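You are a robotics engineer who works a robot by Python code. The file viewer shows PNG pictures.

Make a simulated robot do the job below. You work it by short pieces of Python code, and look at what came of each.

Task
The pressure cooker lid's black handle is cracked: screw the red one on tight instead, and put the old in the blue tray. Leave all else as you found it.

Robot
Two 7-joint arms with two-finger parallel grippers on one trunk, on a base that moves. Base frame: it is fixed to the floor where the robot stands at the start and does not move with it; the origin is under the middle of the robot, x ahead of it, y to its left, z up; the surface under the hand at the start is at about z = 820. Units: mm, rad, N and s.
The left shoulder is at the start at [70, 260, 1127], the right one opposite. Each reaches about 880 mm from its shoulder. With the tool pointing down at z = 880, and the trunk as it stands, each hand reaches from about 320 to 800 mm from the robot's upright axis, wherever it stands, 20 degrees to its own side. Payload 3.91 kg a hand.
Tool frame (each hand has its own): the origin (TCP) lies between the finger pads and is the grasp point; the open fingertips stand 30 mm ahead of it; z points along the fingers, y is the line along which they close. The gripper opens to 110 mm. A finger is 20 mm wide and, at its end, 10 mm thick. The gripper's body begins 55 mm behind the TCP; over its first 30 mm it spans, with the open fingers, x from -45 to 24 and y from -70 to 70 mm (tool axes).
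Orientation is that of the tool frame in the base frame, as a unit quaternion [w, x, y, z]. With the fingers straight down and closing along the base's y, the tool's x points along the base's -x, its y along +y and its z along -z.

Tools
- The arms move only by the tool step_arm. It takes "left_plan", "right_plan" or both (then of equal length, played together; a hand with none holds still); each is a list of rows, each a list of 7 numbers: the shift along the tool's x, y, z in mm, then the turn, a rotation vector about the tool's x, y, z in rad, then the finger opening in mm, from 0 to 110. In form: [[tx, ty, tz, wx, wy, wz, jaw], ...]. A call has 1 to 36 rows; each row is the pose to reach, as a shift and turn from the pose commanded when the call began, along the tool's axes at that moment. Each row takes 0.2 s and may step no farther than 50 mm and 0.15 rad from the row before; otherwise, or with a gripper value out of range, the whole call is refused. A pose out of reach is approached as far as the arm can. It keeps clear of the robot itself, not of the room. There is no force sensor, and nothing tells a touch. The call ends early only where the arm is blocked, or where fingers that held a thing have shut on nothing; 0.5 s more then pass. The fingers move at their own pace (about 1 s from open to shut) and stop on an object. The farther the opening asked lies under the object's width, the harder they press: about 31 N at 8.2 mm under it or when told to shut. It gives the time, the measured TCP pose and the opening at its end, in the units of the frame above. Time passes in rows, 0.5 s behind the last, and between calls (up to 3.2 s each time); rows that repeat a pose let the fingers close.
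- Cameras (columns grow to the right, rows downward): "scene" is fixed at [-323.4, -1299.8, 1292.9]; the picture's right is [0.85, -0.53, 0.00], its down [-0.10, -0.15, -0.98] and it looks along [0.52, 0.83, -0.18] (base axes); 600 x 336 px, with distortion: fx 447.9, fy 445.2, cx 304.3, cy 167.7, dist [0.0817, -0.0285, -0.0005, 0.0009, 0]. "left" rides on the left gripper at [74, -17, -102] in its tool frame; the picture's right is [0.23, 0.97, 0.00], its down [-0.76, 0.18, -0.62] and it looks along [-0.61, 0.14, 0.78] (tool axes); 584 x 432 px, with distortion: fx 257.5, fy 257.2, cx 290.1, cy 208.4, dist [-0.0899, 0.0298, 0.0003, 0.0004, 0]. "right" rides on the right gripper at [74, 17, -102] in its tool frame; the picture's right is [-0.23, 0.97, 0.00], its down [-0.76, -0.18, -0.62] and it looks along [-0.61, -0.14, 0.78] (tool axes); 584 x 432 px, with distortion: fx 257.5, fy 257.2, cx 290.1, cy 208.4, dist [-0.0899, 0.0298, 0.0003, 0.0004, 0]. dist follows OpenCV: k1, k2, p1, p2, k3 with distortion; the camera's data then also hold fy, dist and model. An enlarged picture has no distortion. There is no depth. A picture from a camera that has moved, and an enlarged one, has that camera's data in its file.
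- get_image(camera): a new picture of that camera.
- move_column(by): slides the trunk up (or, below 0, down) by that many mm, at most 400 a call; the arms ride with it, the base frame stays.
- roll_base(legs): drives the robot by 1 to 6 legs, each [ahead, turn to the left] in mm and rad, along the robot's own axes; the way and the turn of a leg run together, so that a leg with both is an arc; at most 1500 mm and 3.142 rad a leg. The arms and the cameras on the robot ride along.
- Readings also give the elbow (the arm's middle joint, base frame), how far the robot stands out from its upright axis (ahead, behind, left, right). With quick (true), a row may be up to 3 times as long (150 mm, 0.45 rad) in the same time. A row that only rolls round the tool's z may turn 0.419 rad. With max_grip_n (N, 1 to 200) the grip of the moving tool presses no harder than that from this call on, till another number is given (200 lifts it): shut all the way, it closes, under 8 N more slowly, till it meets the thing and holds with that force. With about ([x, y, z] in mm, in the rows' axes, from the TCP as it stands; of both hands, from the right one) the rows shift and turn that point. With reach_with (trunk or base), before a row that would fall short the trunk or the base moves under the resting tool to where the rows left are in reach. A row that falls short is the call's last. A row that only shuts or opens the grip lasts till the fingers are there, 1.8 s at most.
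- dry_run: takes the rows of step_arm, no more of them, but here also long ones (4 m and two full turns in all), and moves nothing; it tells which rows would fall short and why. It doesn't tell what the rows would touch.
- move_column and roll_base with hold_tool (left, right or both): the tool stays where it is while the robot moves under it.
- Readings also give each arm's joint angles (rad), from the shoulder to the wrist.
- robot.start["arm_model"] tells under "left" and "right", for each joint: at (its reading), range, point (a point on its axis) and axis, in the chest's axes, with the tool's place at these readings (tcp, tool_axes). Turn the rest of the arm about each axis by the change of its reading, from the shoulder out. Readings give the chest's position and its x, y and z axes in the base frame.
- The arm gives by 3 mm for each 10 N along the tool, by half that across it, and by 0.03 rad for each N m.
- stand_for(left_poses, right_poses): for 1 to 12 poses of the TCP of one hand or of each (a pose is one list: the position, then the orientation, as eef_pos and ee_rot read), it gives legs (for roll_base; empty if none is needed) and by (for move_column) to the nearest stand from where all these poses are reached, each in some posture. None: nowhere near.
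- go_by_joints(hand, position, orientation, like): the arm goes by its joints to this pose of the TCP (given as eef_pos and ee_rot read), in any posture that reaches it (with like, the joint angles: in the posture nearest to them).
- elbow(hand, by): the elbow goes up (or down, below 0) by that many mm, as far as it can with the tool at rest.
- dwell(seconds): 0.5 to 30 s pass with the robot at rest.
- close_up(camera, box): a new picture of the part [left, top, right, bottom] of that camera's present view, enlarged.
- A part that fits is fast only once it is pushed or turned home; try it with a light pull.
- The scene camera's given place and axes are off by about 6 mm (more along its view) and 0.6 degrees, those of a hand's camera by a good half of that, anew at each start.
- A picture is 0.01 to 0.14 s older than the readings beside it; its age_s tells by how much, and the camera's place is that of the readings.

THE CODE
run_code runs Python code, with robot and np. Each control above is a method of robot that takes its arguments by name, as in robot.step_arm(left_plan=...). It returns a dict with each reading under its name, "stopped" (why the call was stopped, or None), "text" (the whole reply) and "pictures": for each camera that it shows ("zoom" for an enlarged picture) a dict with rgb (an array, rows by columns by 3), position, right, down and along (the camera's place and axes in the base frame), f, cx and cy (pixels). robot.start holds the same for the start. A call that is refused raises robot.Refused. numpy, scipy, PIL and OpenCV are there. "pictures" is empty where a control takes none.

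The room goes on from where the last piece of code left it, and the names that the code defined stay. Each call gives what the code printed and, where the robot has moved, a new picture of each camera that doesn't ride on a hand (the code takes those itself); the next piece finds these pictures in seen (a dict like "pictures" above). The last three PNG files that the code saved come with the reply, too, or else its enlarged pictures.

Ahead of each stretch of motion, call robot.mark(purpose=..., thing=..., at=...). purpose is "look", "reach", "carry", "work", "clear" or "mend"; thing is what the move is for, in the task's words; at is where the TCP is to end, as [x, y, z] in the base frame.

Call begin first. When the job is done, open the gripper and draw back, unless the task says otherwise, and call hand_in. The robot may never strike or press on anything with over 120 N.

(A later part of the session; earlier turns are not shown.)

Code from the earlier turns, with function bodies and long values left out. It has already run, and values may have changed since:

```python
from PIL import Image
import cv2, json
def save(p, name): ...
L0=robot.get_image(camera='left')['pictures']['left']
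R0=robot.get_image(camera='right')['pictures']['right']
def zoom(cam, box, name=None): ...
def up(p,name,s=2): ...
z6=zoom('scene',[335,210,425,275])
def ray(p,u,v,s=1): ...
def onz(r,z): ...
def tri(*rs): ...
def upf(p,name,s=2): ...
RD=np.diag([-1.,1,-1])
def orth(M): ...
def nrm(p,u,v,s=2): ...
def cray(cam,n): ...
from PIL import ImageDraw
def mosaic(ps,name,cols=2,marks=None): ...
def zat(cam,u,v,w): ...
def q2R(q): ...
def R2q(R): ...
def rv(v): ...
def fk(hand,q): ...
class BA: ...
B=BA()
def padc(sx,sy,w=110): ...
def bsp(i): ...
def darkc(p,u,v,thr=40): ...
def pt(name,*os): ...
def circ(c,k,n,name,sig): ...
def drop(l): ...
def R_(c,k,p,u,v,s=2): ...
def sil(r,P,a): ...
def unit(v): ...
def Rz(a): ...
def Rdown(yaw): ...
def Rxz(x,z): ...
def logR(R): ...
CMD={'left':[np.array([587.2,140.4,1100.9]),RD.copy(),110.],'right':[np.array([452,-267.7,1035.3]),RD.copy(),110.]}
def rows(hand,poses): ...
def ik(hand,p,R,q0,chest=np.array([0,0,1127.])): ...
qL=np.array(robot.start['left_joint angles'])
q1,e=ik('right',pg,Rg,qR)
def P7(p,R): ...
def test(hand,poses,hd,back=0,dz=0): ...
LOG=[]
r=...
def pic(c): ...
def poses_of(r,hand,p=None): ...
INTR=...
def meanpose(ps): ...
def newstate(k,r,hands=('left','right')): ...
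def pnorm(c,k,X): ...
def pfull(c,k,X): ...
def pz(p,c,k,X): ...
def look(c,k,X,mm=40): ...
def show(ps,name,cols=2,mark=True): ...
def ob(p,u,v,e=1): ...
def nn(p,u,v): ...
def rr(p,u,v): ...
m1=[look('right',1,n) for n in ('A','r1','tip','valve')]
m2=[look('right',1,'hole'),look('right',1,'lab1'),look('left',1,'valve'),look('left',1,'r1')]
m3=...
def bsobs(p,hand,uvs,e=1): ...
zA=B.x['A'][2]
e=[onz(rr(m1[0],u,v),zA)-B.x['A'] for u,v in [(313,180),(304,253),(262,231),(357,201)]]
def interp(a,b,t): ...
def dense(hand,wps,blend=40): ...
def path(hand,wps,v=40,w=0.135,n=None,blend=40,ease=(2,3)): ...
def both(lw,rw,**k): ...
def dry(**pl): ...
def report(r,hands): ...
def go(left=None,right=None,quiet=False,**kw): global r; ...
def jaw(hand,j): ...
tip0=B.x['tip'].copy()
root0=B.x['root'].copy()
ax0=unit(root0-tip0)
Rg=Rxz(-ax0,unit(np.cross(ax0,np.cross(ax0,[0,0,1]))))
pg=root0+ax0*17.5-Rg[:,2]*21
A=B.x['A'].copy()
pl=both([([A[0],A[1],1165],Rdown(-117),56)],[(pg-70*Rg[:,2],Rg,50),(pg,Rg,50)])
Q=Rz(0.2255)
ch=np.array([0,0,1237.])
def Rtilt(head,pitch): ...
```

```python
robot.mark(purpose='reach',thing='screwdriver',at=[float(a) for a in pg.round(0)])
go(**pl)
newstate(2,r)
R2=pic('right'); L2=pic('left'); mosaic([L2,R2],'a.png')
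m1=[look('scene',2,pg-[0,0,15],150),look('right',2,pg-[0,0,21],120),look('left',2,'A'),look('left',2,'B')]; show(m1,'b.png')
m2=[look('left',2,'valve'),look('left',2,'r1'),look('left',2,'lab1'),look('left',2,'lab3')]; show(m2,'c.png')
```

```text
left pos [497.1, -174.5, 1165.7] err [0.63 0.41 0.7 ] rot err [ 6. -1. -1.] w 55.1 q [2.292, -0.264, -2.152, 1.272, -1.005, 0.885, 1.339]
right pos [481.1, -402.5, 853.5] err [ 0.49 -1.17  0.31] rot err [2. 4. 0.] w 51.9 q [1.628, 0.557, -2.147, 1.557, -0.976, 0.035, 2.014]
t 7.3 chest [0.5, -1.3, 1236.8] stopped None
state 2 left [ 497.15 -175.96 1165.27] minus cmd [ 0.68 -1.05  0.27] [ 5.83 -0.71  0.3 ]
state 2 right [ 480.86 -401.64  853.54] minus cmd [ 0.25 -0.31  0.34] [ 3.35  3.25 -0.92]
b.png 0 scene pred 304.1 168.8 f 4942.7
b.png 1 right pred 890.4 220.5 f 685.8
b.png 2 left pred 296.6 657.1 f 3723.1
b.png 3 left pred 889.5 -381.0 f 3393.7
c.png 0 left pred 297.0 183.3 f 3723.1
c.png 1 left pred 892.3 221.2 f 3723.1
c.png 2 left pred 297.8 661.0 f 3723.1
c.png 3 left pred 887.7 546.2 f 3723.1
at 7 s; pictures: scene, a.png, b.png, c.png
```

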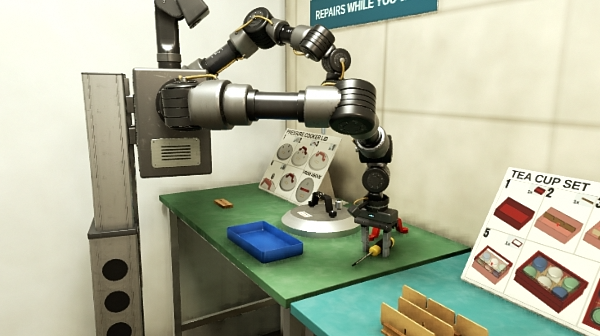

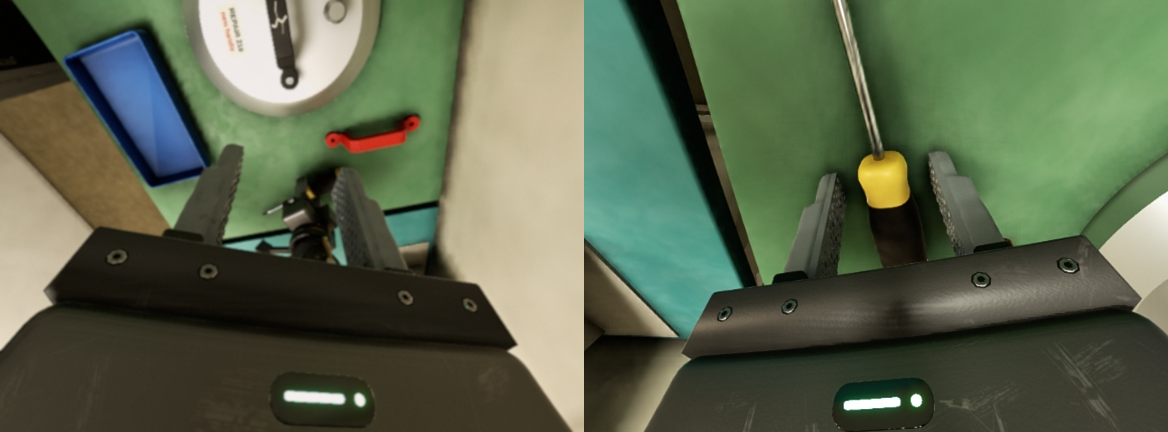

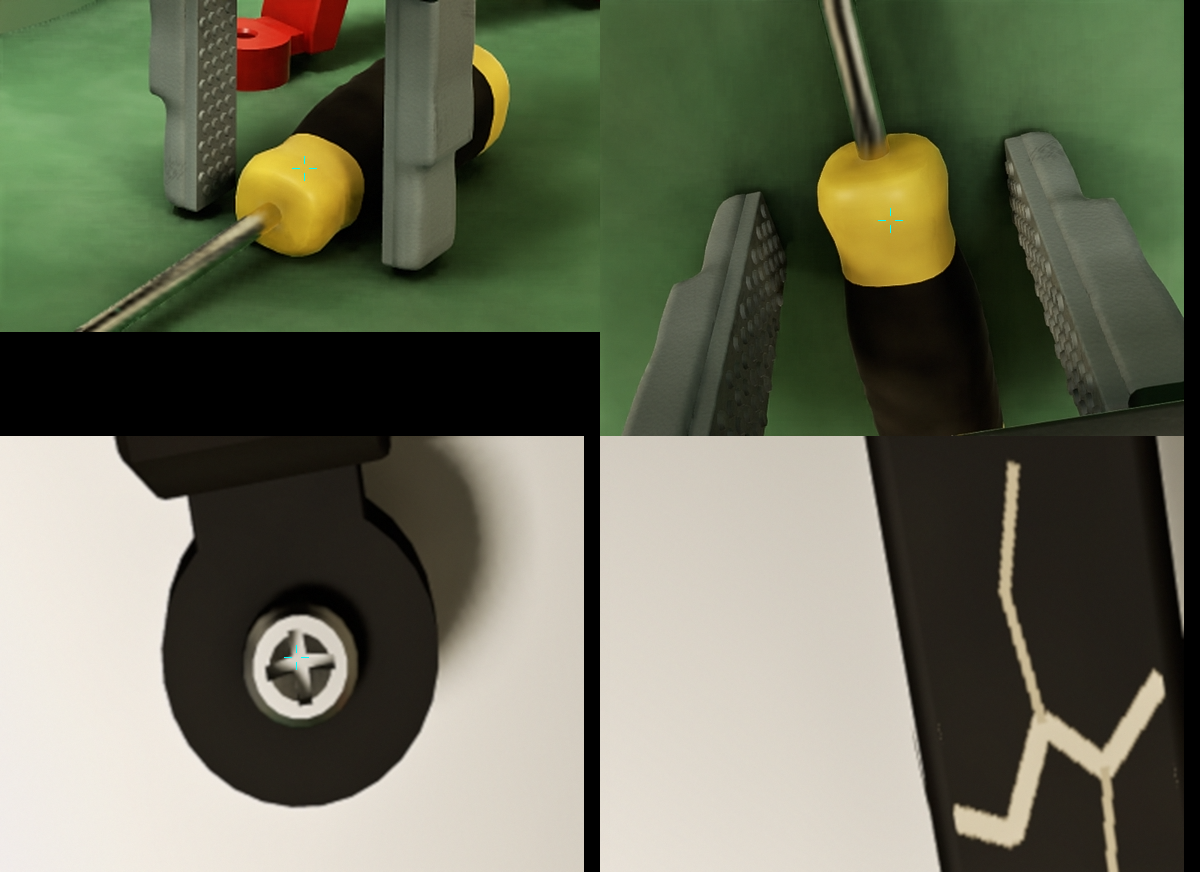

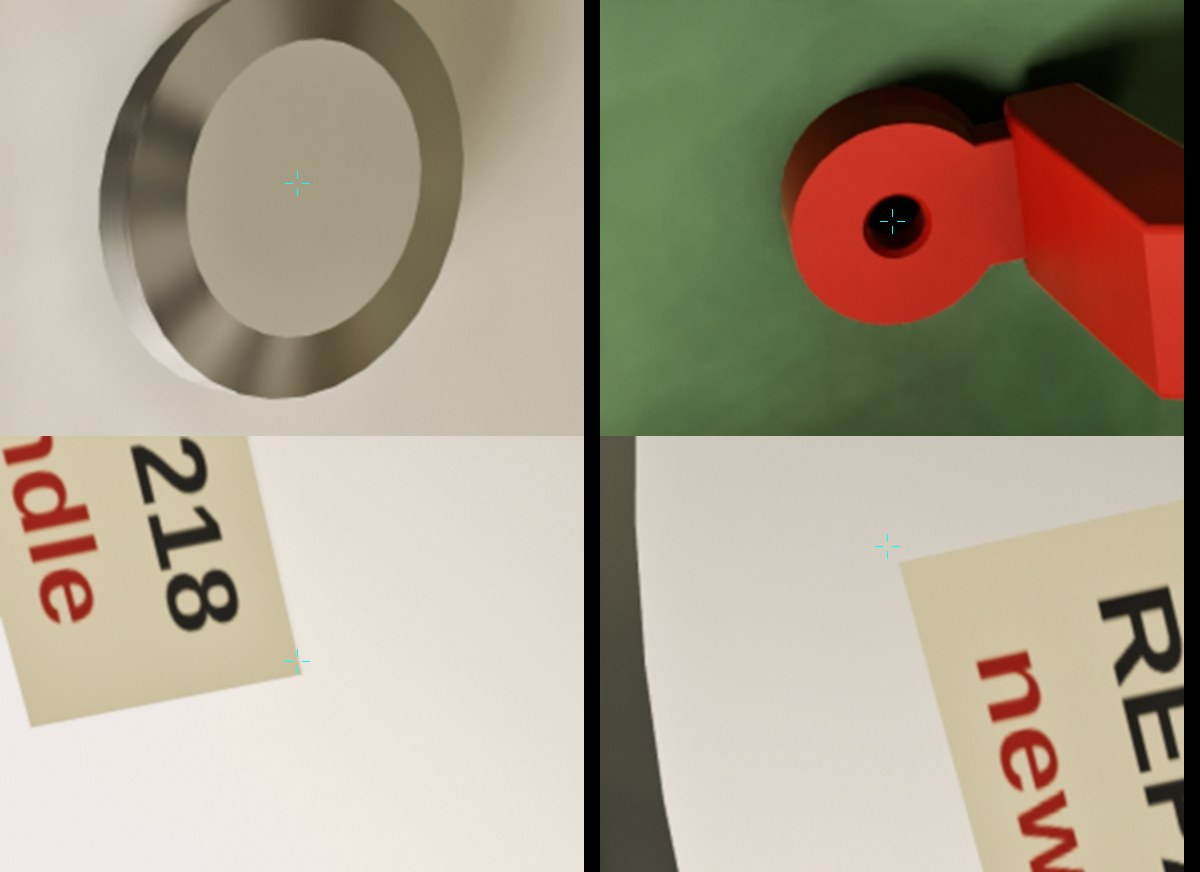

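```python
pt('A',ob(m1[2],300,667,1)); pt('valve',ob(m2[0],304,188,2)); pt('r1',ob(m2[1],897.5,226,1)); pt('lab1',ob(m2[2],302,674,1.5)); pt('lab4',ob(m2[2],31,727,1.5)); pt('lab3',ob(m2[3],900,563,1.5))
B.solve(); B.pr('Cleft','Cright','Cscene','A','B','P2left')
go(right=jaw('right',0))
psi=np.radians(63); zz=np.array([np.cos(psi),np.sin(psi),0]); Rh=Rxz([0,0,-1.],zz)
A=B.x['A'].copy(); ph=np.array([A[0],A[1],910+120.5])-21*zz
gtip=np.array([120.5,0,21.])
mid=interp((pg,Rg,0),(ph,Rh,0),0.85)[1]
pl=dict(right=path('right',[(pg+[0,0,50],Rg,0),(ph-zz*90+[0,0,-3],mid,0),(ph,Rh,0)],blend=50))
for p,R,j in pl['right']: print(p,'tip',p+R@gtip,'butt',p+R@[-84,0,21],'cam',p+R@[80,12,-102])
print(dry(**pl))
m1=[look('scene',2,pg-[0,0,15],150),look('right',2,pg-[0,0,21],120)]; show(m1,'b.png')
```

```text
chi2 65.7 dof 129
  res circlidright0 -3.016690785297282
Cleft [ 0.26 -0.76  1.04  2.16  2.48  1.63] +- [0.32 0.09 0.59 1.42 0.68 0.34]
Cright [ 5.63 -5.32  0.7   5.13  0.39  7.6 ] +- [0.32 0.07 0.59 1.54 0.62 0.37]
Cscene [ 8.36  1.93  1.01 -9.08 -0.25 -5.02] +- [1.87 1.85 1.56 0.94 0.96 1.37]
A [ 496.23 -175.17  887.2 ] +- [0.35 0.3  0.7 ]
B [506.71 -35.54 887.2 ] +- [0.61 0.36 0.72]
P2left [-0.23  0.27  0.03  0.8   0.6  -0.15] +- [0.44 0.41 0.39 1.01 1.08 0.9 ]
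right pos [480.7, -402.3, 853.2] err [ 0.09 -0.97  0.01] rot err [0. 4. 0.] w 26.7 q [1.627, 0.557, -2.147, 1.559, -0.976, 0.033, 2.016]
t 8.1 chest [0.5, -1.2, 1236.8] stopped None
[ 480.61 -401.33  863.06] tip [ 368.08 -440.57  835.52] butt [ 560.89 -373.33  846.66] cam [ 395.98 -418.13  960.55]
[ 479.91 -398.79  892.29] tip [ 368.37 -438.69  861.86] butt [ 560.2  -369.7   877.98] cam [ 393.57 -418.14  987.78]
[ 476.64 -386.8   914.18] tip [ 370.57 -428.99  870.23] butt [ 556.26 -353.05  909.91] cam [ 383.09 -417.91  999.2 ]
[ 473.36 -374.82  928.64] tip [ 374.1  -417.9   871.62] butt [ 551.16 -337.29  934.63] cam [ 374.22 -417.08 1001.66]
[ 470.09 -362.83  940.8 ] tip [ 378.83 -405.41  871.37] butt [ 544.95 -322.49  957.1 ] cam [ 367.06 -415.44 1000.5 ]
[ 466.81 -350.85  952.51] tip [ 384.61 -391.52  871.58] butt [ 537.66 -308.69  978.98] cam [ 361.67 -412.83  997.81]
[ 463.54 -338.86  964.21] tip [ 391.29 -376.28  872.88] butt [ 529.37 -295.93 1000.55] cam [ 358.1  -409.06  994.28]
[ 460.26 -326.88  975.92] tip [ 398.7  -359.74  875.47] butt [ 520.17 -284.22 1021.62] cam [ 356.35 -403.99  990.2 ]
[ 456.99 -314.89  987.63] tip [ 406.64 -341.98  879.5 ] butt [ 510.16 -273.55 1042.04] cam [ 356.4  -397.51  985.83]
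[ 453.93 -302.64  999.25] tip [ 415.12 -322.84  885.03] butt [ 499.68 -263.65 1061.57] cam [ 358.39 -389.25  981.39]
[ 452.41 -288.49 1010.25] tip [ 425.28 -300.81  891.62] butt [ 490.2  -252.83 1079.51] cam [ 363.57 -377.5   976.6 ]
[ 453.63 -270.99 1020.15] tip [ 438.1  -274.56  898.88] butt [ 483.02 -239.58 1095.29] cam [ 373.01 -360.78  971.29]
[ 460.61 -246.4  1027.73] tip [ 456.4  -240.53  905.62] butt [ 481.35 -220.09 1107.56] cam [ 389.59 -335.32  964.49]
[ 474.76 -217.31 1029.62] tip [ 478.54 -204.17  908.07] butt [ 489.1 -195.2 1112.1] cam [ 411.55 -304.55  956.55]
[ 483.71 -199.74 1030.28] tip [ 491.83 -182.43  909.47] butt [ 494.44 -180.16 1113.94] cam [ 425.13 -285.67  951.97]
[ 486.7  -193.89 1030.5 ] tip [ 496.23 -175.17  910.  ] butt [ 496.23 -175.17 1114.5 ] cam [ 429.7  -279.32  950.5 ]
every row is in reach
b.png 0 scene pred 304.5 169.4 f 4942.7
b.png 1 right pred 890.4 220.4 f 685.8
at 8 s; pictures: scene, b.png
```

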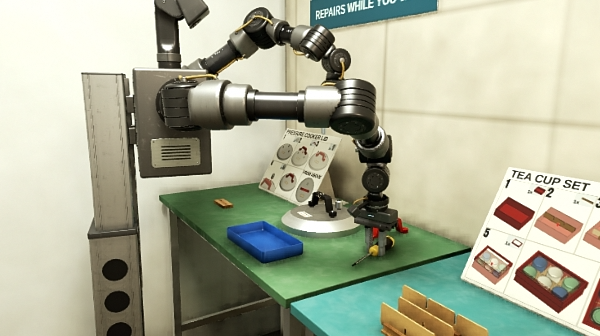

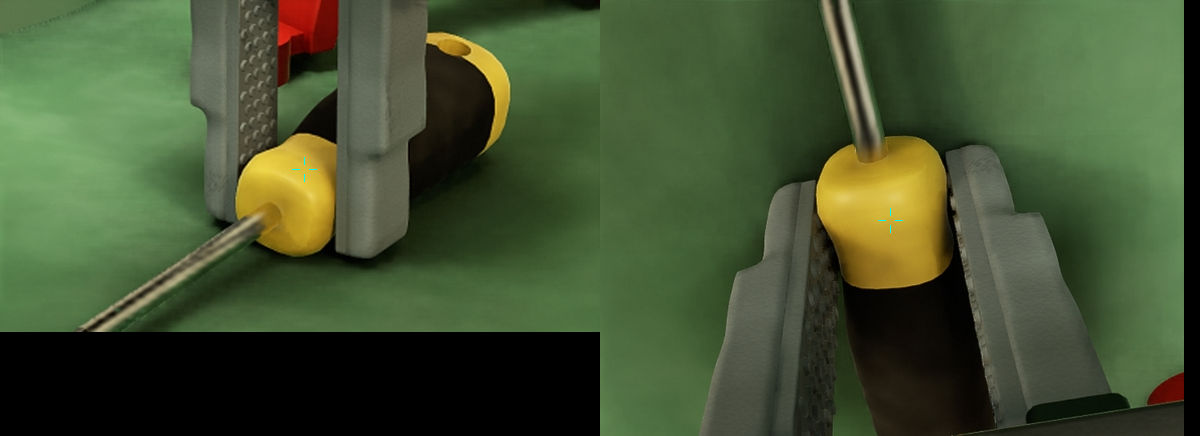

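```python
robot.mark(purpose='carry',thing='screwdriver',at=[float(a) for a in ph.round(0)])
go(**pl)
newstate(3,r)
mosaic([pic('left'),pic('right'),zoom('scene',[250,80,400,220])],'a.png')
T=B.W(3,'right',gtip); Rt=B.W(3,'right',[17.5,0,21]); Bt=B.W(3,'right',[-70,0,21])
m1=[look('scene',3,T,50),look('right',3,T,30),look('scene',3,Rt,70),look('right',3,Rt,50)]; show(m1,'b.png')
m2=[look('left',3,T,40),look('left',3,Rt,50),look('scene',3,Bt,70),look('left',3,Bt,60)]; show(m2,'c.png')
```

```text
right pos [472.4, -369.8, 932.3] err [ -14.3  -175.91  -98.2 ] rot err [-806.  922. -481.] w 0.0 q [1.728, 0.787, -2.044, 1.868, -0.82, -0.031, 1.934]
t 9.6 chest [0.9, -0.9, 1236.6] stopped stopped in row 5 (right hand): the held thing left the tool; the commanded pose is now the measured one
time: 9.6
left_eef_pos: [498.2, -175.4, 1165.1]
left_ee_rot: [-0.001, 0.852, 0.523, 0.001]
left_width: 55.1
left_joint angles: [2.292, -0.264, -2.152, 1.274, -1.005, 0.885, 1.339]
left_elbow: [370.8, 54.1, 1459.2]
right_eef_pos: [472.4, -369.8, 932.3]
right_ee_rot: [0.163, -0.225, 0.956, 0.09]
right_width: 0.0
right_joint angles: [1.728, 0.787, -2.044, 1.868, -0.82, -0.031, 1.934]
right_elbow: [235.7, -574.4, 1266.7]
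right joints allow a turn about the tool's z of: [1.047, -5.061]
trunk travel left (down, up): [-746.0, 194.0]
robot x, y, heading: [-3.6, 0.1, -0.223]
stands out: [586.0, 284.0, 330.0, 588.0]
chest position: [0.9, -0.9, 1236.6]
chest axes: [[0.9747, -0.2234, -0.0004], [0.2234, 0.9747, -0.0001], [0.0004, 0.0, 1.0]]
stopped in row 5 (right hand): the held thing left the tool; the commanded pose is now the measured one
Traceback (most recent call last):
  File "code22", line 3, in <module>
    go(**pl)
    ~~^^^^^^
  File "code19", line 39, in go
    if r['stopped']: print(r['text']); raise RuntimeError('stopped')
                                       ^^^^^^^^^^^^^^^^^^^^^^^^^^^^^
RuntimeError: stopped
at 10 s; pictures: scene
```

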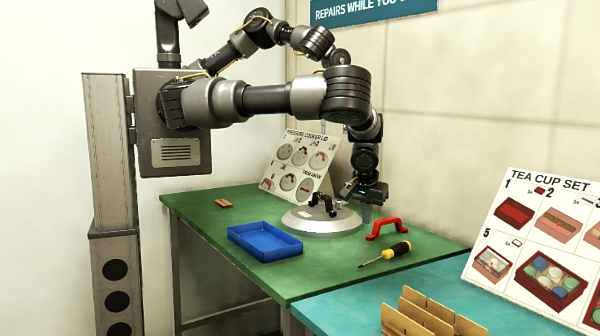

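```python
P,Q_=meanpose(poses_of(r,'right',pic('right'))); CMD['right']=[P,Q_,0.]
newstate(3,r)
R3=pic('right'); L3=pic('left'); mosaic([L3,R3],'a.png')
s3=zoom('scene',[345,225,425,275]); up(s3,'b.png')
up(R3,'c.png')
```

```text
state 3 left [ 497.52 -175.74 1165.1 ] minus cmd [ 1.06 -0.83  0.1 ] [4.92 0.81 0.87]
state 3 right [ 472.95 -369.64  932.75] minus cmd [0. 0. 0.] [0. 0. 0.]
at 10 s; pictures: a.png, b.png, c.png
```

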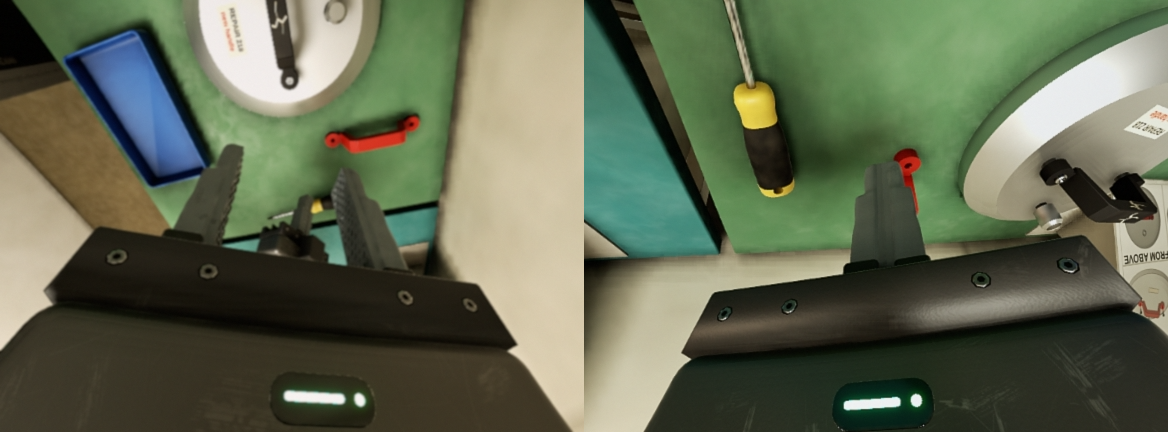

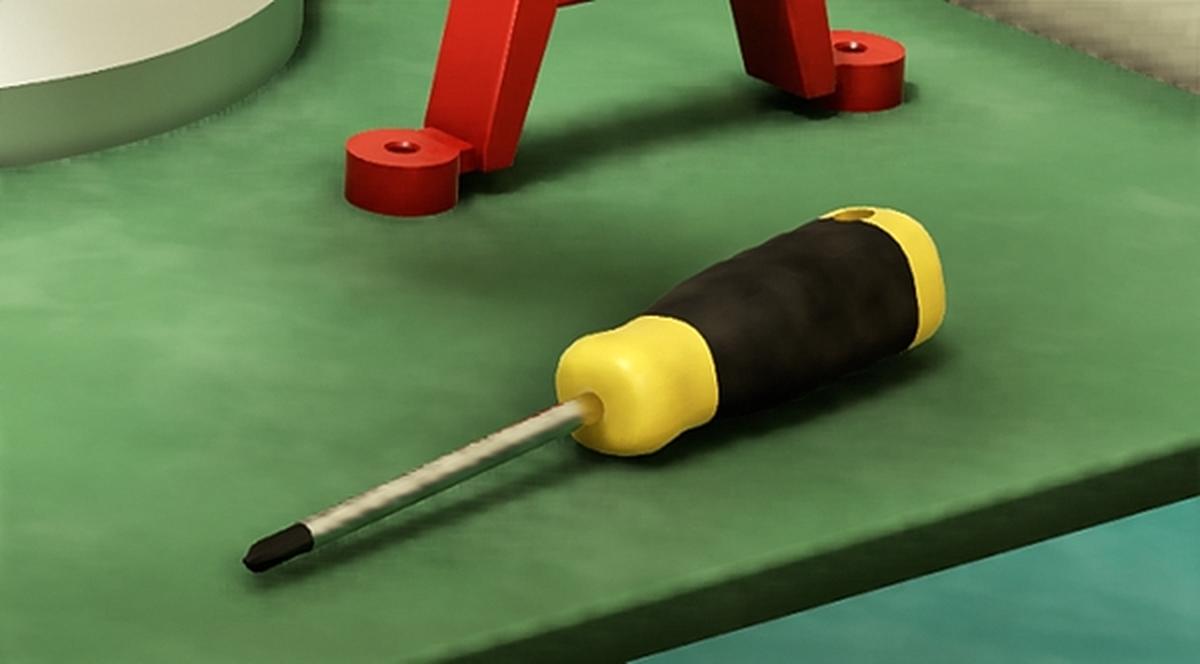

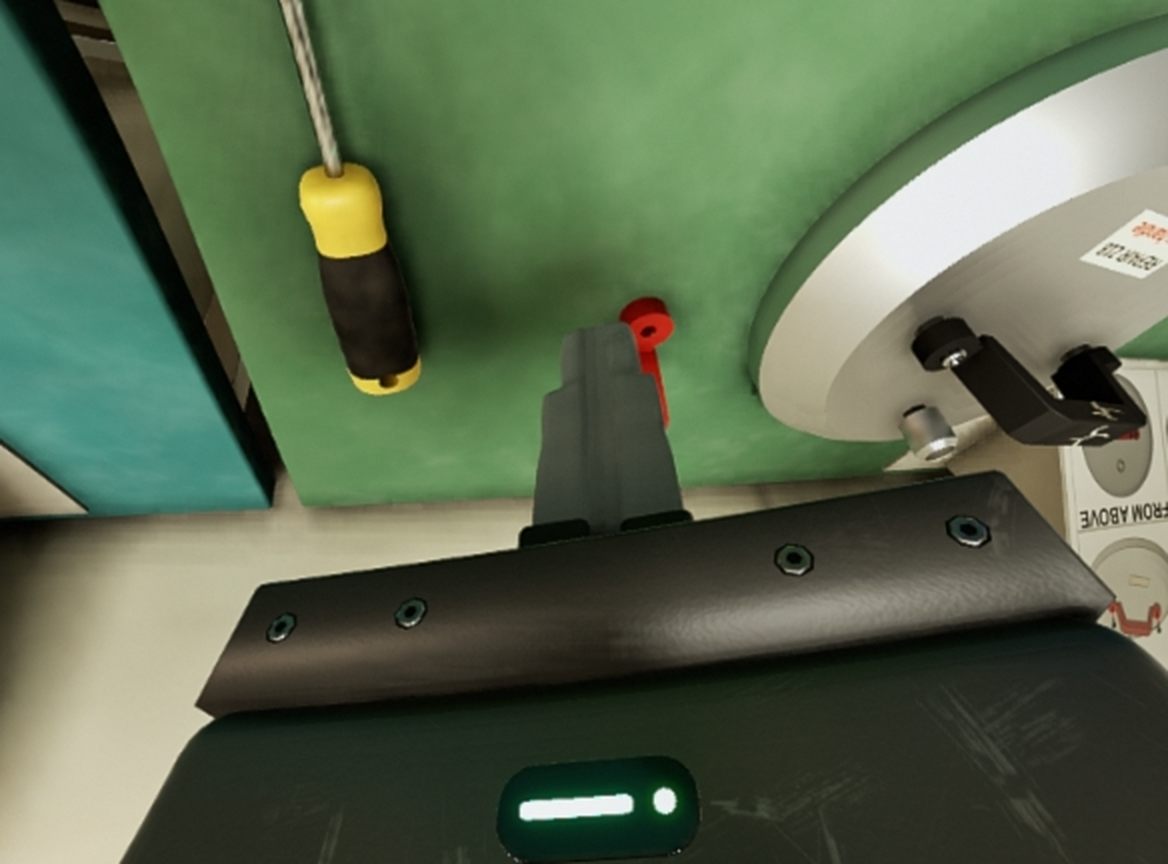

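```python
T=onz(R_('scene',3,s3,244,561),827); print(T)
pt('root3',('right',3,R3,335,174,1.5),('scene',3,s3,592,407,3)); print(B.x['root3'])
H=tri(R_('right',3,R3,388,381),R_('scene',3,s3,853,214))[0]; print(H)
m1=[look('left',3,T,40),look('scene',3,T,40),look('right',3,'root3',70),look('right',3,H-[20,0,15],100)]; show(m1,'a.png')
m2=[look('right',3,'r1'),look('right',3,'A'),look('right',3,'lab1'),look('right',3,'valve')]; show(m2,'b.png')
m3=[look('right',3,B.W(3,'right',[10,0,10]),70),look('scene',3,B.W(3,'right',[24,0,-64]),110),look('scene',3,'root3',50),look('scene',3,H,50)]; show(m3,'c.png')
```

```text
[ 373.92 -457.24  827.  ]
[ 477.09 -441.56  831.5 ]
[ 562.6  -427.1   851.93]
a.png 0 left pred 289.4 221.4 f 3723.1
a.png 1 scene pred 896.4 161.9 f 7014.8
a.png 2 right pred 300.8 660.8 f 1242.2
a.png 3 right pred 901.2 658.9 f 1207.4
b.png 0 right pred 290.7 223.9 f 3723.1
b.png 1 right pred 886.5 219.8 f 2971.9
b.png 2 right pred 292.1 651.8 f 2847.1
b.png 3 right pred 895.3 654.1 f 3723.1
c.png 0 right pred 290.3 221.8 f 1081.8
c.png 1 scene pred 901.0 162.2 f 6422.0
c.png 2 scene pred 304.3 603.5 f 7014.8
c.png 3 scene pred 902.0 596.4 f 7014.8
at 10 s; pictures: a.png, b.png, c.png
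```

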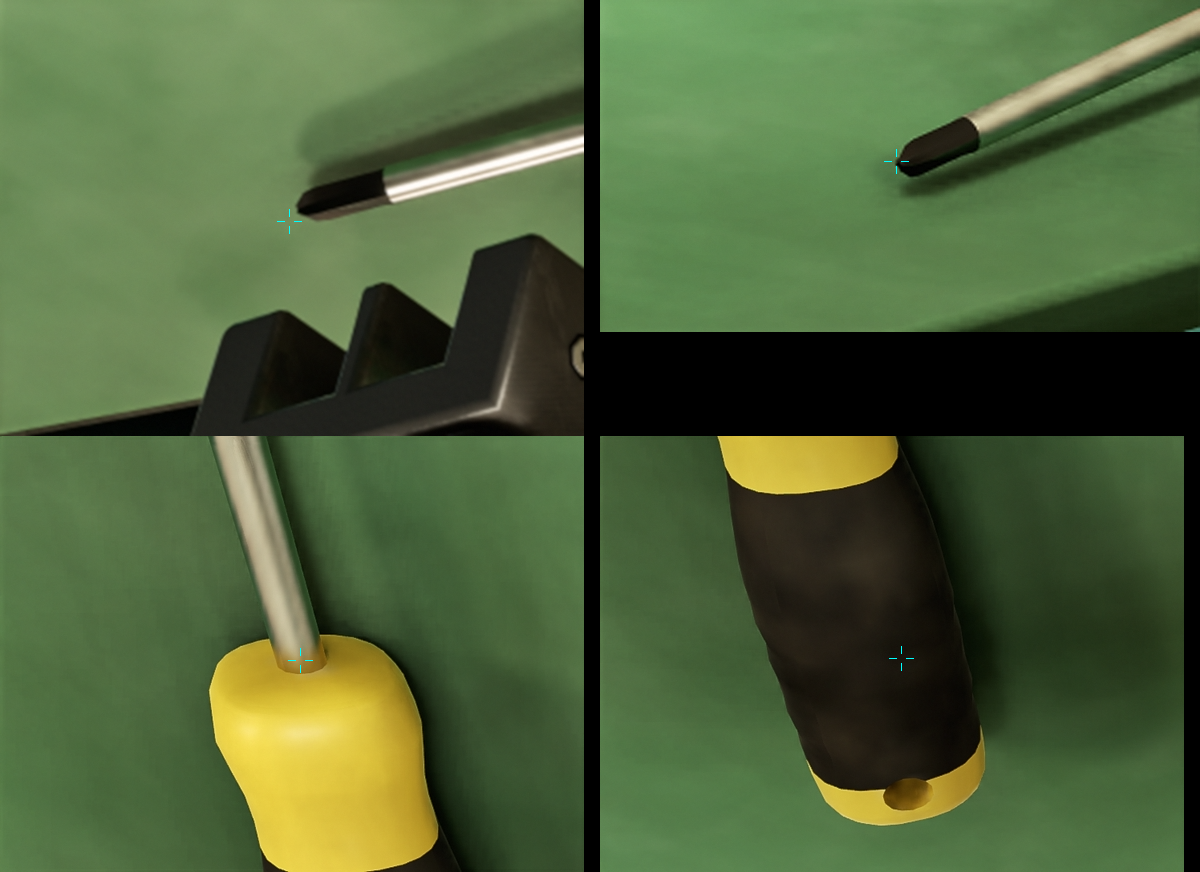

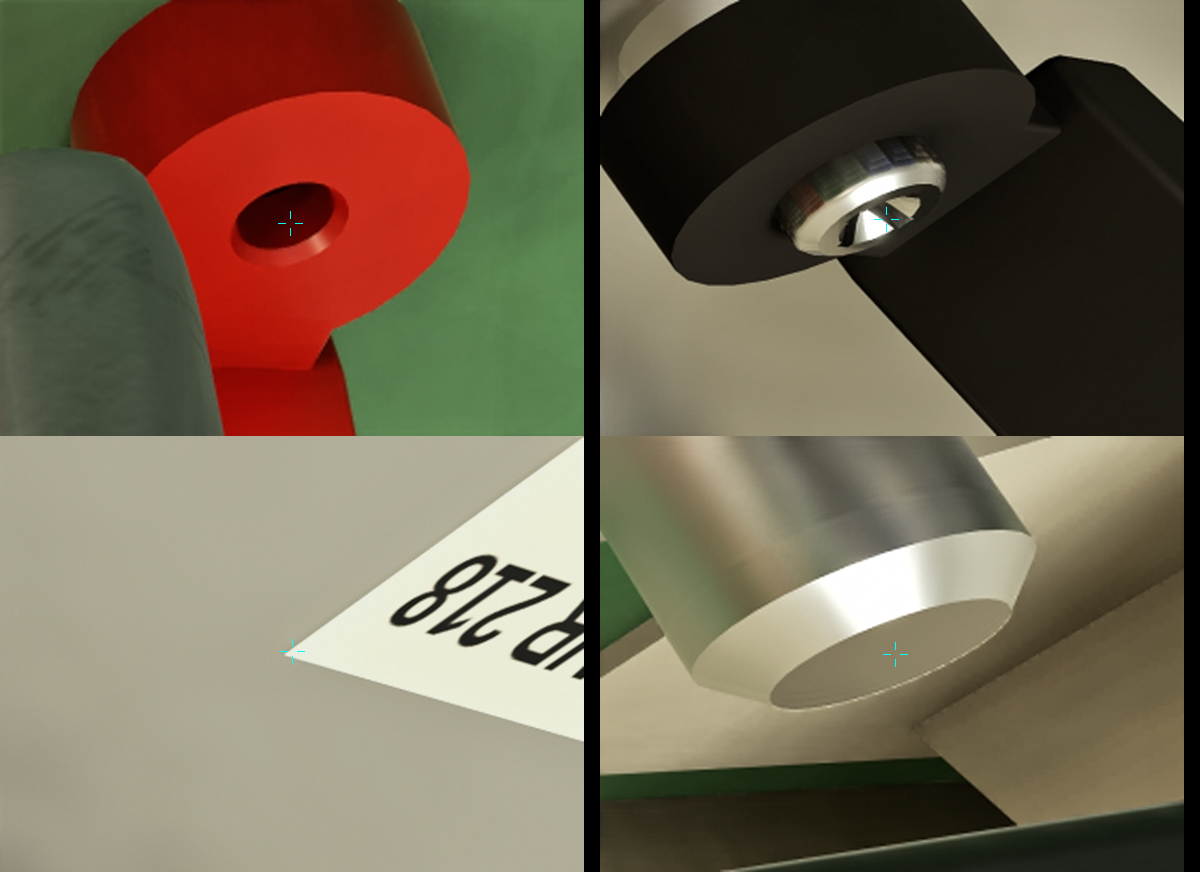

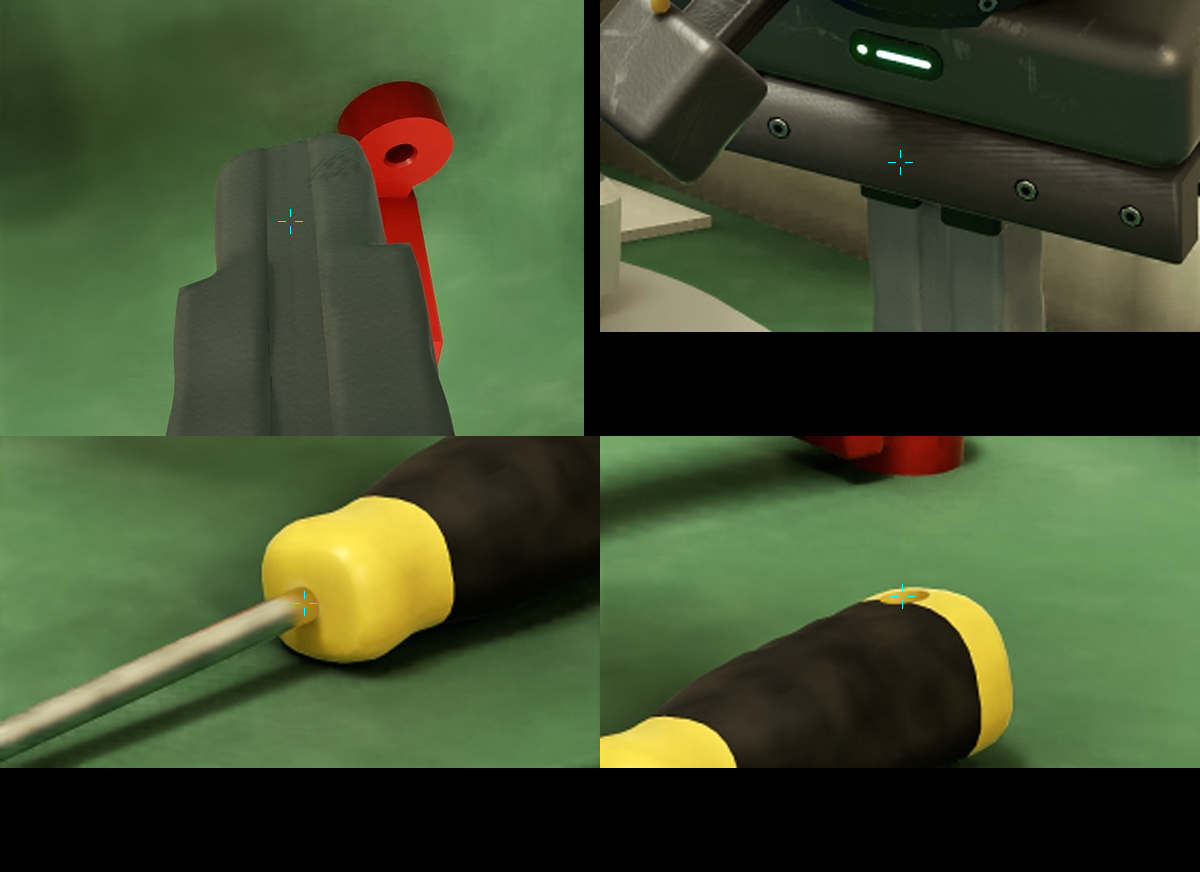

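```python
drop('root3:right3'); drop('root3:scene3')
pt('root3',ob(m1[2],302,656,3),ob(m3[2],303,606,2)); pt('tip3',ob(m1[0],297,210,1.5),ob(m1[1],897,163,1.5)); pt('hole3',ob(m1[3],908,794,2),ob(m3[3],904,597,2))
pt('r1',ob(m2[0],290,224,1)); pt('A',ob(m2[1],879,219,2)); pt('lab1',ob(m2[2],284,654,2)); pt('valve',ob(m2[3],891,654,2))
bsobs(m3[1],'right',[(1131,216),(1026,189.5),(778.5,128),None])
B.solve(); B.pr('Cleft','Cright','Cscene','A','B','r1','r2','lab1','tip','root','hole','tip3','root3','hole3','P3right','pad','bs')
tip3=B.x['tip3'].copy(); root3=B.x['root3'].copy(); ax3=unit(root3-tip3); print(ax3*100,np.linalg.norm(root3-tip3),np.degrees(np.arctan2(ax3[1],ax3[0])))
for p,pts in ((m1[2],[(209,690),(216,740),(247,800),(263,852),(422,720),(426,770),(438,830)]),(m1[3],[(736,550),(760,630),(785,705),(806,760),(933,515),(951,595),(967,670),(984,745)])):
    print([tuple(map(float,sil(rr(p,u,v),root3,ax3))) for u,v in pts])
print([tuple(map(float,sil(R_('scene',3,s3,u,v),root3,ax3))) for u,v in [(585,336),(645,316),(700,272),(770,242),(822,216),(655,454),(716,417),(790,398),(850,375),(912,349)]])
```

```text
chi2 68.0 dof 146
  res circlidright0 -3.008075095771614
Cleft [ 0.24 -0.76  0.97  2.25  2.47  1.65] +- [0.28 0.08 0.56 1.21 0.63 0.32]
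Cright [ 5.62 -5.33  0.63  5.26  0.46  7.55] +- [0.28 0.06 0.57 1.24 0.59 0.34]
Cscene [ 8.5   1.7   0.77 -8.89 -0.38 -4.94] +- [1.62 1.57 1.47 0.87 0.84 1.11]
A [ 496.32 -175.15  887.13] +- [0.31 0.27 0.6 ]
B [506.75 -35.52 887.13] +- [0.59 0.35 0.63]
r1 [ 544.83 -301.44  832.25] +- [0.36 0.31 0.64]
r2 [ 684.81 -302.85  832.25] +- [0.46 0.43 0.65]
lab1 [ 447.69 -131.24  865.51] +- [0.33 0.29 0.61]
tip [ 368.24 -440.5   825.75] +- [0.41 0.46 0.76]
root [ 465.27 -406.6   831.35] +- [0.83 0.89 1.04]
hole [ 548.5  -380.58  851.64] +- [0.57 0.41 0.8 ]
tip3 [ 375.23 -455.95  825.97] +- [0.68 0.91 0.75]
root3 [ 476.7  -441.69  831.08] +- [0.54 0.53 0.77]
hole3 [ 563.53 -426.75  851.5 ] +- [0.68 0.55 0.76]
P3right [-0.3  -0.13  0.38 -0.33  0.12  0.11] +- [0.33 0.38 0.32 0.87 0.83 0.69]
pad [ 9.64  0.8  29.89] +- [0.06 0.15 0.48]
bs [ 23.43  25.23  45.97 -64.05] +- [0.23 0.07 0.12 0.54]
[98.9  13.9   4.98] 102.594336236324 7.9979033559859385
[(2.7, -12.2), (9.4, -13.5), (18.7, -12.3), (27.0, -12.7), (10.0, 13.2), (17.6, 12.2), (27.6, 12.0)]
[(40.8, -15.5), (57.1, -16.4), (74.7, -16.9), (89.4, -16.9), (40.3, 15.2), (57.3, 15.4), (75.4, 15.5), (96.3, 15.7)]
[(7.1, 13.8), (25.5, 12.8), (45.7, 16.6), (68.9, 16.6), (86.9, 17.3), (11.0, -13.3), (31.8, -11.6), (54.1, -14.3), (73.5, -15.1), (94.4, -15.5)]
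at 10 s; pictures: none, as the robot has not moved
```

```python
Rg=Rxz(-ax3,unit(np.cross(ax3,np.cross(ax3,[0,0,1])))); sg=54; ag=17.8; pg=root3+ax3*sg-Rg[:,2]*ag+Rg[:,1]*0.0; print(pg, pg+Rg@[10,0,30])
gtip=np.array([102.7+sg,0,ag])
for ps in (63,50,75):
    zz=np.array([np.cos(np.radians(ps)),np.sin(np.radians(ps)),0]); Rh=Rxz([0,0,-1.],zz); ph=np.array([A[0],A[1],910+gtip[0]])-ag*zz
    for yl in (ps-270,):
        zs=[1165,1165,1165,1100,1085,1078,1072,1066,1060]
        lp=[(np.array([A[0],A[1],z]),Rdown(yl),46) for z in zs]
        rp=[(pg,Rg,50),(ph-zz*90,Rh,30)]+[(ph,Rh,30)]*(len(zs)-2)
        print(ps,yl,dry(left=lp,right=rp))
```

```text
[ 529.23 -434.31  851.55] [ 520.82 -435.49  821.09]
63 -207 every row is in reach
50 -220 every row is in reach
75 -195 every row is in reach
at 10 s; pictures: scene
```

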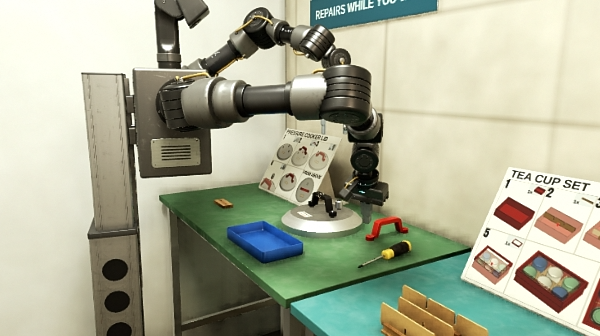

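```python
robot.mark(purpose='mend',thing='screwdriver',at=[float(a) for a in pg.round(0)])
pl=path('right',[(pg-60*Rg[:,2],Rg,56),(pg,Rg,56)],v=25,w=0.11,blend=25,ease=(2,4))
pl=[(p,R,56.) for p,R,j in pl]
go(right=pl)
newstate(4,r,('right',))
m0=[look('scene',4,pg-[0,0,15],130),look('right',4,pg-[0,0,18],120)]
go(right=jaw('right',0))
m1=[look('scene',4,pg-[0,0,15],130),look('right',4,pg-[0,0,18],120)]; show(m0+m1,'b.png')
```

```text
right pos [528.3, -436.1, 851.0] err [-0.93 -1.79 -0.55] rot err [ 3. -2.  1.] w 56.3 q [1.585, 0.49, -2.122, 1.257, -1.004, 0.154, 2.023]
t 12.0 chest [-0.1, -0.6, 1237.1] stopped None
state 4 right [ 528.72 -435.33  851.45] minus cmd [-0.52 -1.02 -0.1 ] [ 3.53  0.06 -0.5 ]
right pos [528.7, -434.6, 851.7] err [-0.53 -0.29  0.15] rot err [ 1. -2.  1.] w 32.9 q [1.585, 0.489, -2.121, 1.255, -1.005, 0.154, 2.023]
t 13.1 chest [-0.1, -0.6, 1237.1] stopped None
b.png 0 scene pred 304.7 170.4 f 5681.8
b.png 1 right pred 890.5 219.9 f 676.5
b.png 2 scene pred 304.7 606.4 f 5681.8
b.png 3 right pred 890.5 655.9 f 676.5
at 13 s; pictures: scene, b.png
```

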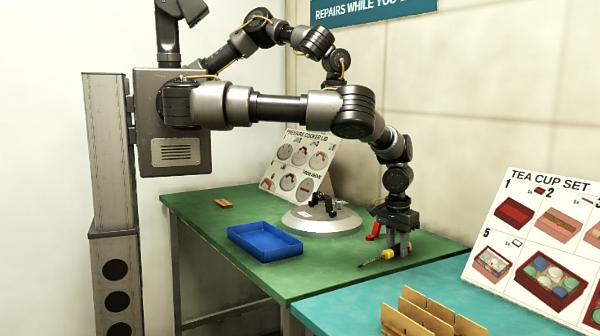

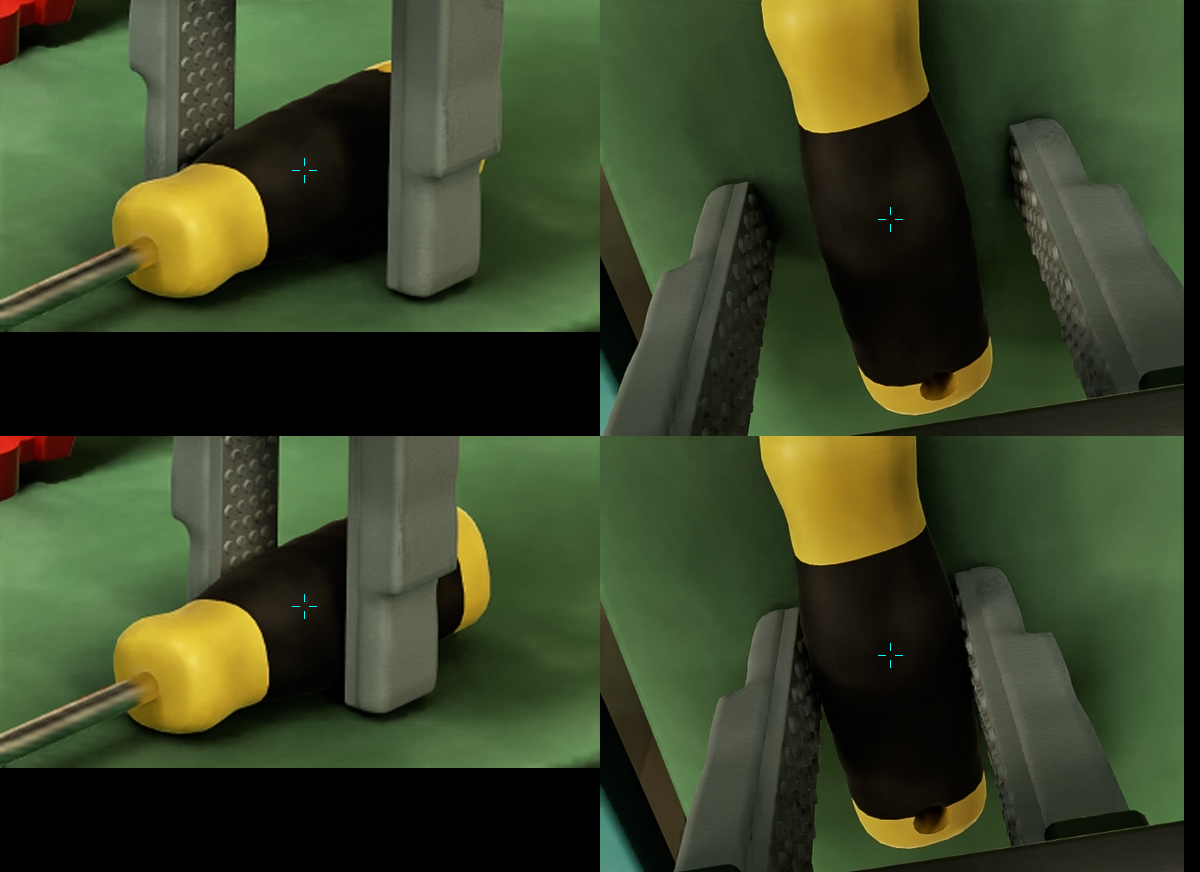

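```python
zz=np.array([np.cos(np.radians(63)),np.sin(np.radians(63)),0]); Rh=Rxz([0,0,-1.],zz); A=B.x['A'].copy(); ph=np.array([A[0],A[1],910+gtip[0]])-ag*zz
robot.mark(purpose='carry',thing='screwdriver',at=[float(a) for a in ph.round(0)])
a0=zoom('right',[210,60,390,260])
go(right=path('right',[(pg+[0,0,18],Rg,0)],v=7))
a1=zoom('right',[210,60,390,260])
newstate(5,r,('right',))
show([a0,a1,look('scene',5,pg,200)],'b.png')
```

```text
right pos [529.1, -435.4, 869.1] err [-0.13 -1.09 -0.45] rot err [ 3. -2.  1.] w 32.9 q [1.635, 0.497, -2.143, 1.3, -1.011, 0.173, 2.051]
t 14.7 chest [0.1, -0.3, 1237.0] stopped None
state 5 right [ 528.7  -434.67  870.02] minus cmd [-0.54 -0.36  0.46] [ 3.74 -0.46  0.23]
b.png 2 scene pred 301.3 603.6 f 3699.5
at 15 s; pictures: scene, b.png
```

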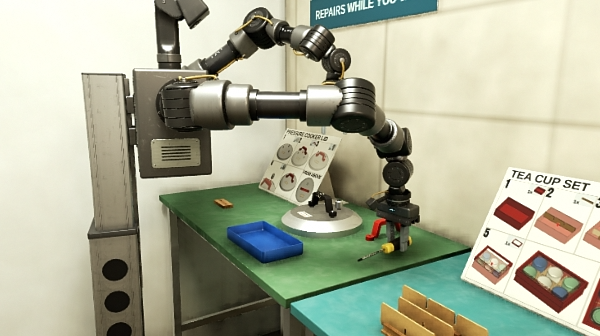

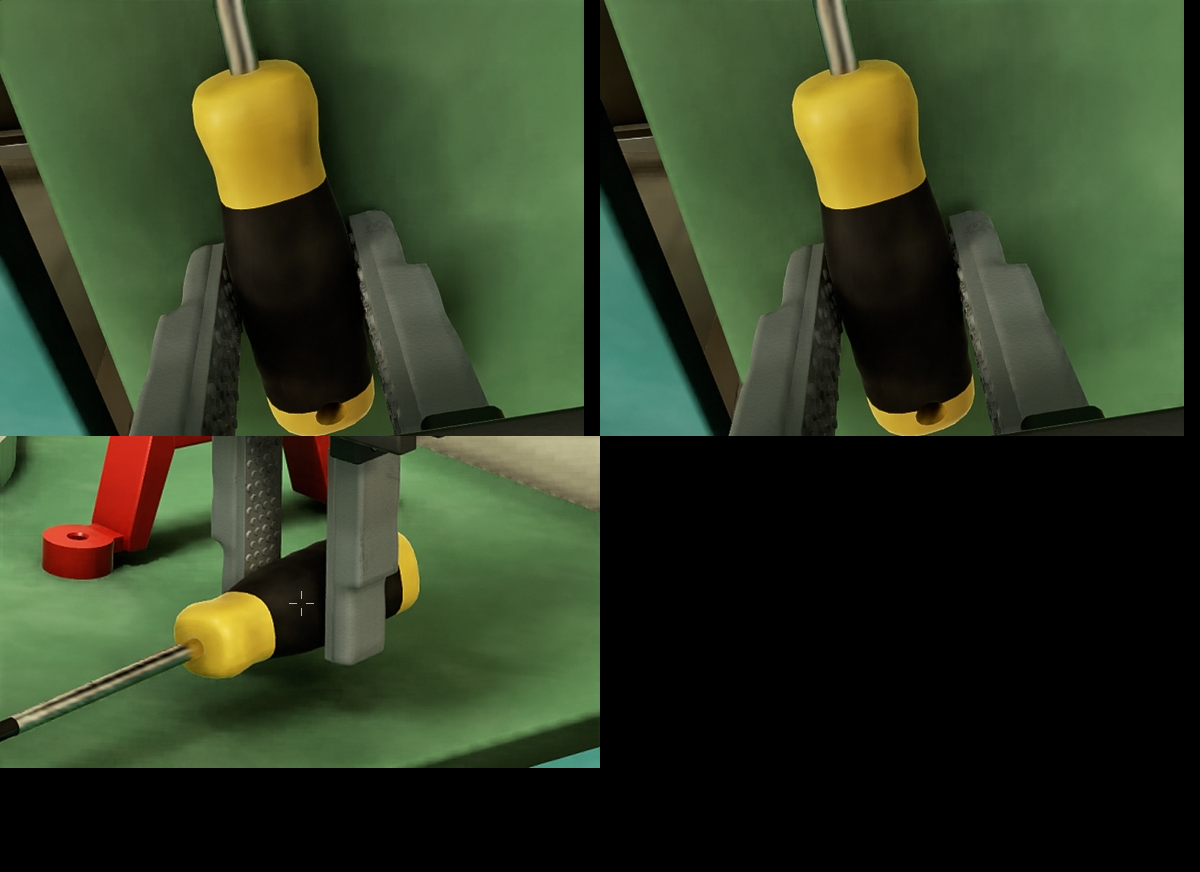

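```python
mid=interp((pg,Rg,0),(ph,Rh,0),0.85)[1]
pl=both([([A[0],A[1],1165],Rdown(-207),56)],[(pg+[0,0,60],Rg,0),(ph-zz*90+[0,0,-3],mid,0),(ph,Rh,0)],v=30,w=0.11,blend=50,ease=(3,4))
for p,R,j in pl['right'][::2]: print(p,'tip',p+R@gtip,'butt',p+R@[-48,0,ag])
d=dry(**pl); print(d)
if d.startswith('every'):
    go(**pl)
    newstate(6,r)
    mosaic([pic('left'),pic('right'),zoom('scene',[250,80,400,220])],'a.png')
    T=B.W(6,'right',gtip); Rt=B.W(6,'right',[sg,0,ag]); Bt=B.W(6,'right',[-35,0,ag])
    m1=[look('scene',6,T,50),look('left',6,T,30),look('scene',6,Rt,70),look('right',6,Rt,50)]; show(m1,'b.png')
    m2=[look('right',6,B.W(6,'right',[sg+25,0,ag]),40),look('left',6,Rt,50),look('scene',6,Bt,70),look('left',6,Bt,60)]; show(m2,'c.png')
```

```text
[ 529.23 -434.31  874.45] tip [ 375.13 -455.96  848.87] butt [ 577.58 -427.52  859.06]
[ 525.88 -427.63  911.19] tip [ 373.7  -452.41  878.05] butt [ 574.66 -419.1   898.21]
[ 513.99 -403.95  939.79] tip [ 371.92 -437.38  880.06] butt [ 563.05 -389.84  935.84]
[ 502.11 -380.26  961.97] tip [ 374.88 -418.23  876.87] butt [ 549.49 -361.69  967.5 ]
[ 490.22 -356.58  984.06] tip [ 381.89 -394.76  876.  ] butt [ 534.08 -334.86  999.09]
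[ 478.34 -332.9  1006.15] tip [ 392.08 -366.95  878.59] butt [ 516.96 -309.49 1030.27]
[ 466.45 -309.21 1028.24] tip [ 404.42 -335.    885.56] butt [ 498.38 -285.67 1060.6 ]
[ 457.43 -282.87 1049.1 ] tip [ 420.67 -296.63  896.36] butt [ 481.52 -260.73 1088.48]
[ 462.3  -243.61 1063.97] tip [ 450.67 -242.15  906.7 ] butt [ 477.76 -224.37 1108.81]
[ 481.57 -204.09 1066.21] tip [ 485.   -191.84  909.02] butt [ 491.45 -187.33 1113.57]
[ 488.24 -191.01 1066.7 ] tip [ 496.32 -175.15  910.  ] butt [ 496.32 -175.15 1114.7 ]
every row is in reach
left pos [496.2, -175.1, 1165.0] err [-0.12  0.05  0.  ] rot err [8. 0. 5.] w 55.1 q [2.342, -0.278, -2.243, 1.314, -0.84, 0.929, -0.127]
right pos [486.7, -191.8, 1065.9] err [-1.54 -0.79 -0.8 ] rot err [-0. -2.  3.] w 32.9 q [1.297, 0.845, -1.799, 1.965, 0.26, 0.227, 1.227]
t 19.3 chest [0.3, 0.5, 1235.7] stopped None
state 6 left [ 496.52 -174.79 1164.84] minus cmd [ 0.2   0.36 -0.16] [ 7.54 -1.4   4.9 ]
state 6 right [ 487.74 -190.94 1066.58] minus cmd [-0.5   0.07 -0.12] [-0.81 -2.03  1.65]
b.png 0 scene pred 295.6 171.6 f 7014.8
b.png 1 left pred 887.9 220.0 f 3723.1
b.png 2 scene pred 302.4 602.2 f 7014.8
b.png 3 right pred 893.4 661.6 f 1219.5
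c.png 0 right pred 293.3 140.5 f 1254.6
c.png 1 left pred 893.9 224.3 f 2757.8
c.png 2 scene pred 301.4 603.7 f 7014.8
c.png 3 left pred 892.2 657.2 f 1692.3
at 19 s; pictures: scene, a.png, b.png, c.png
```

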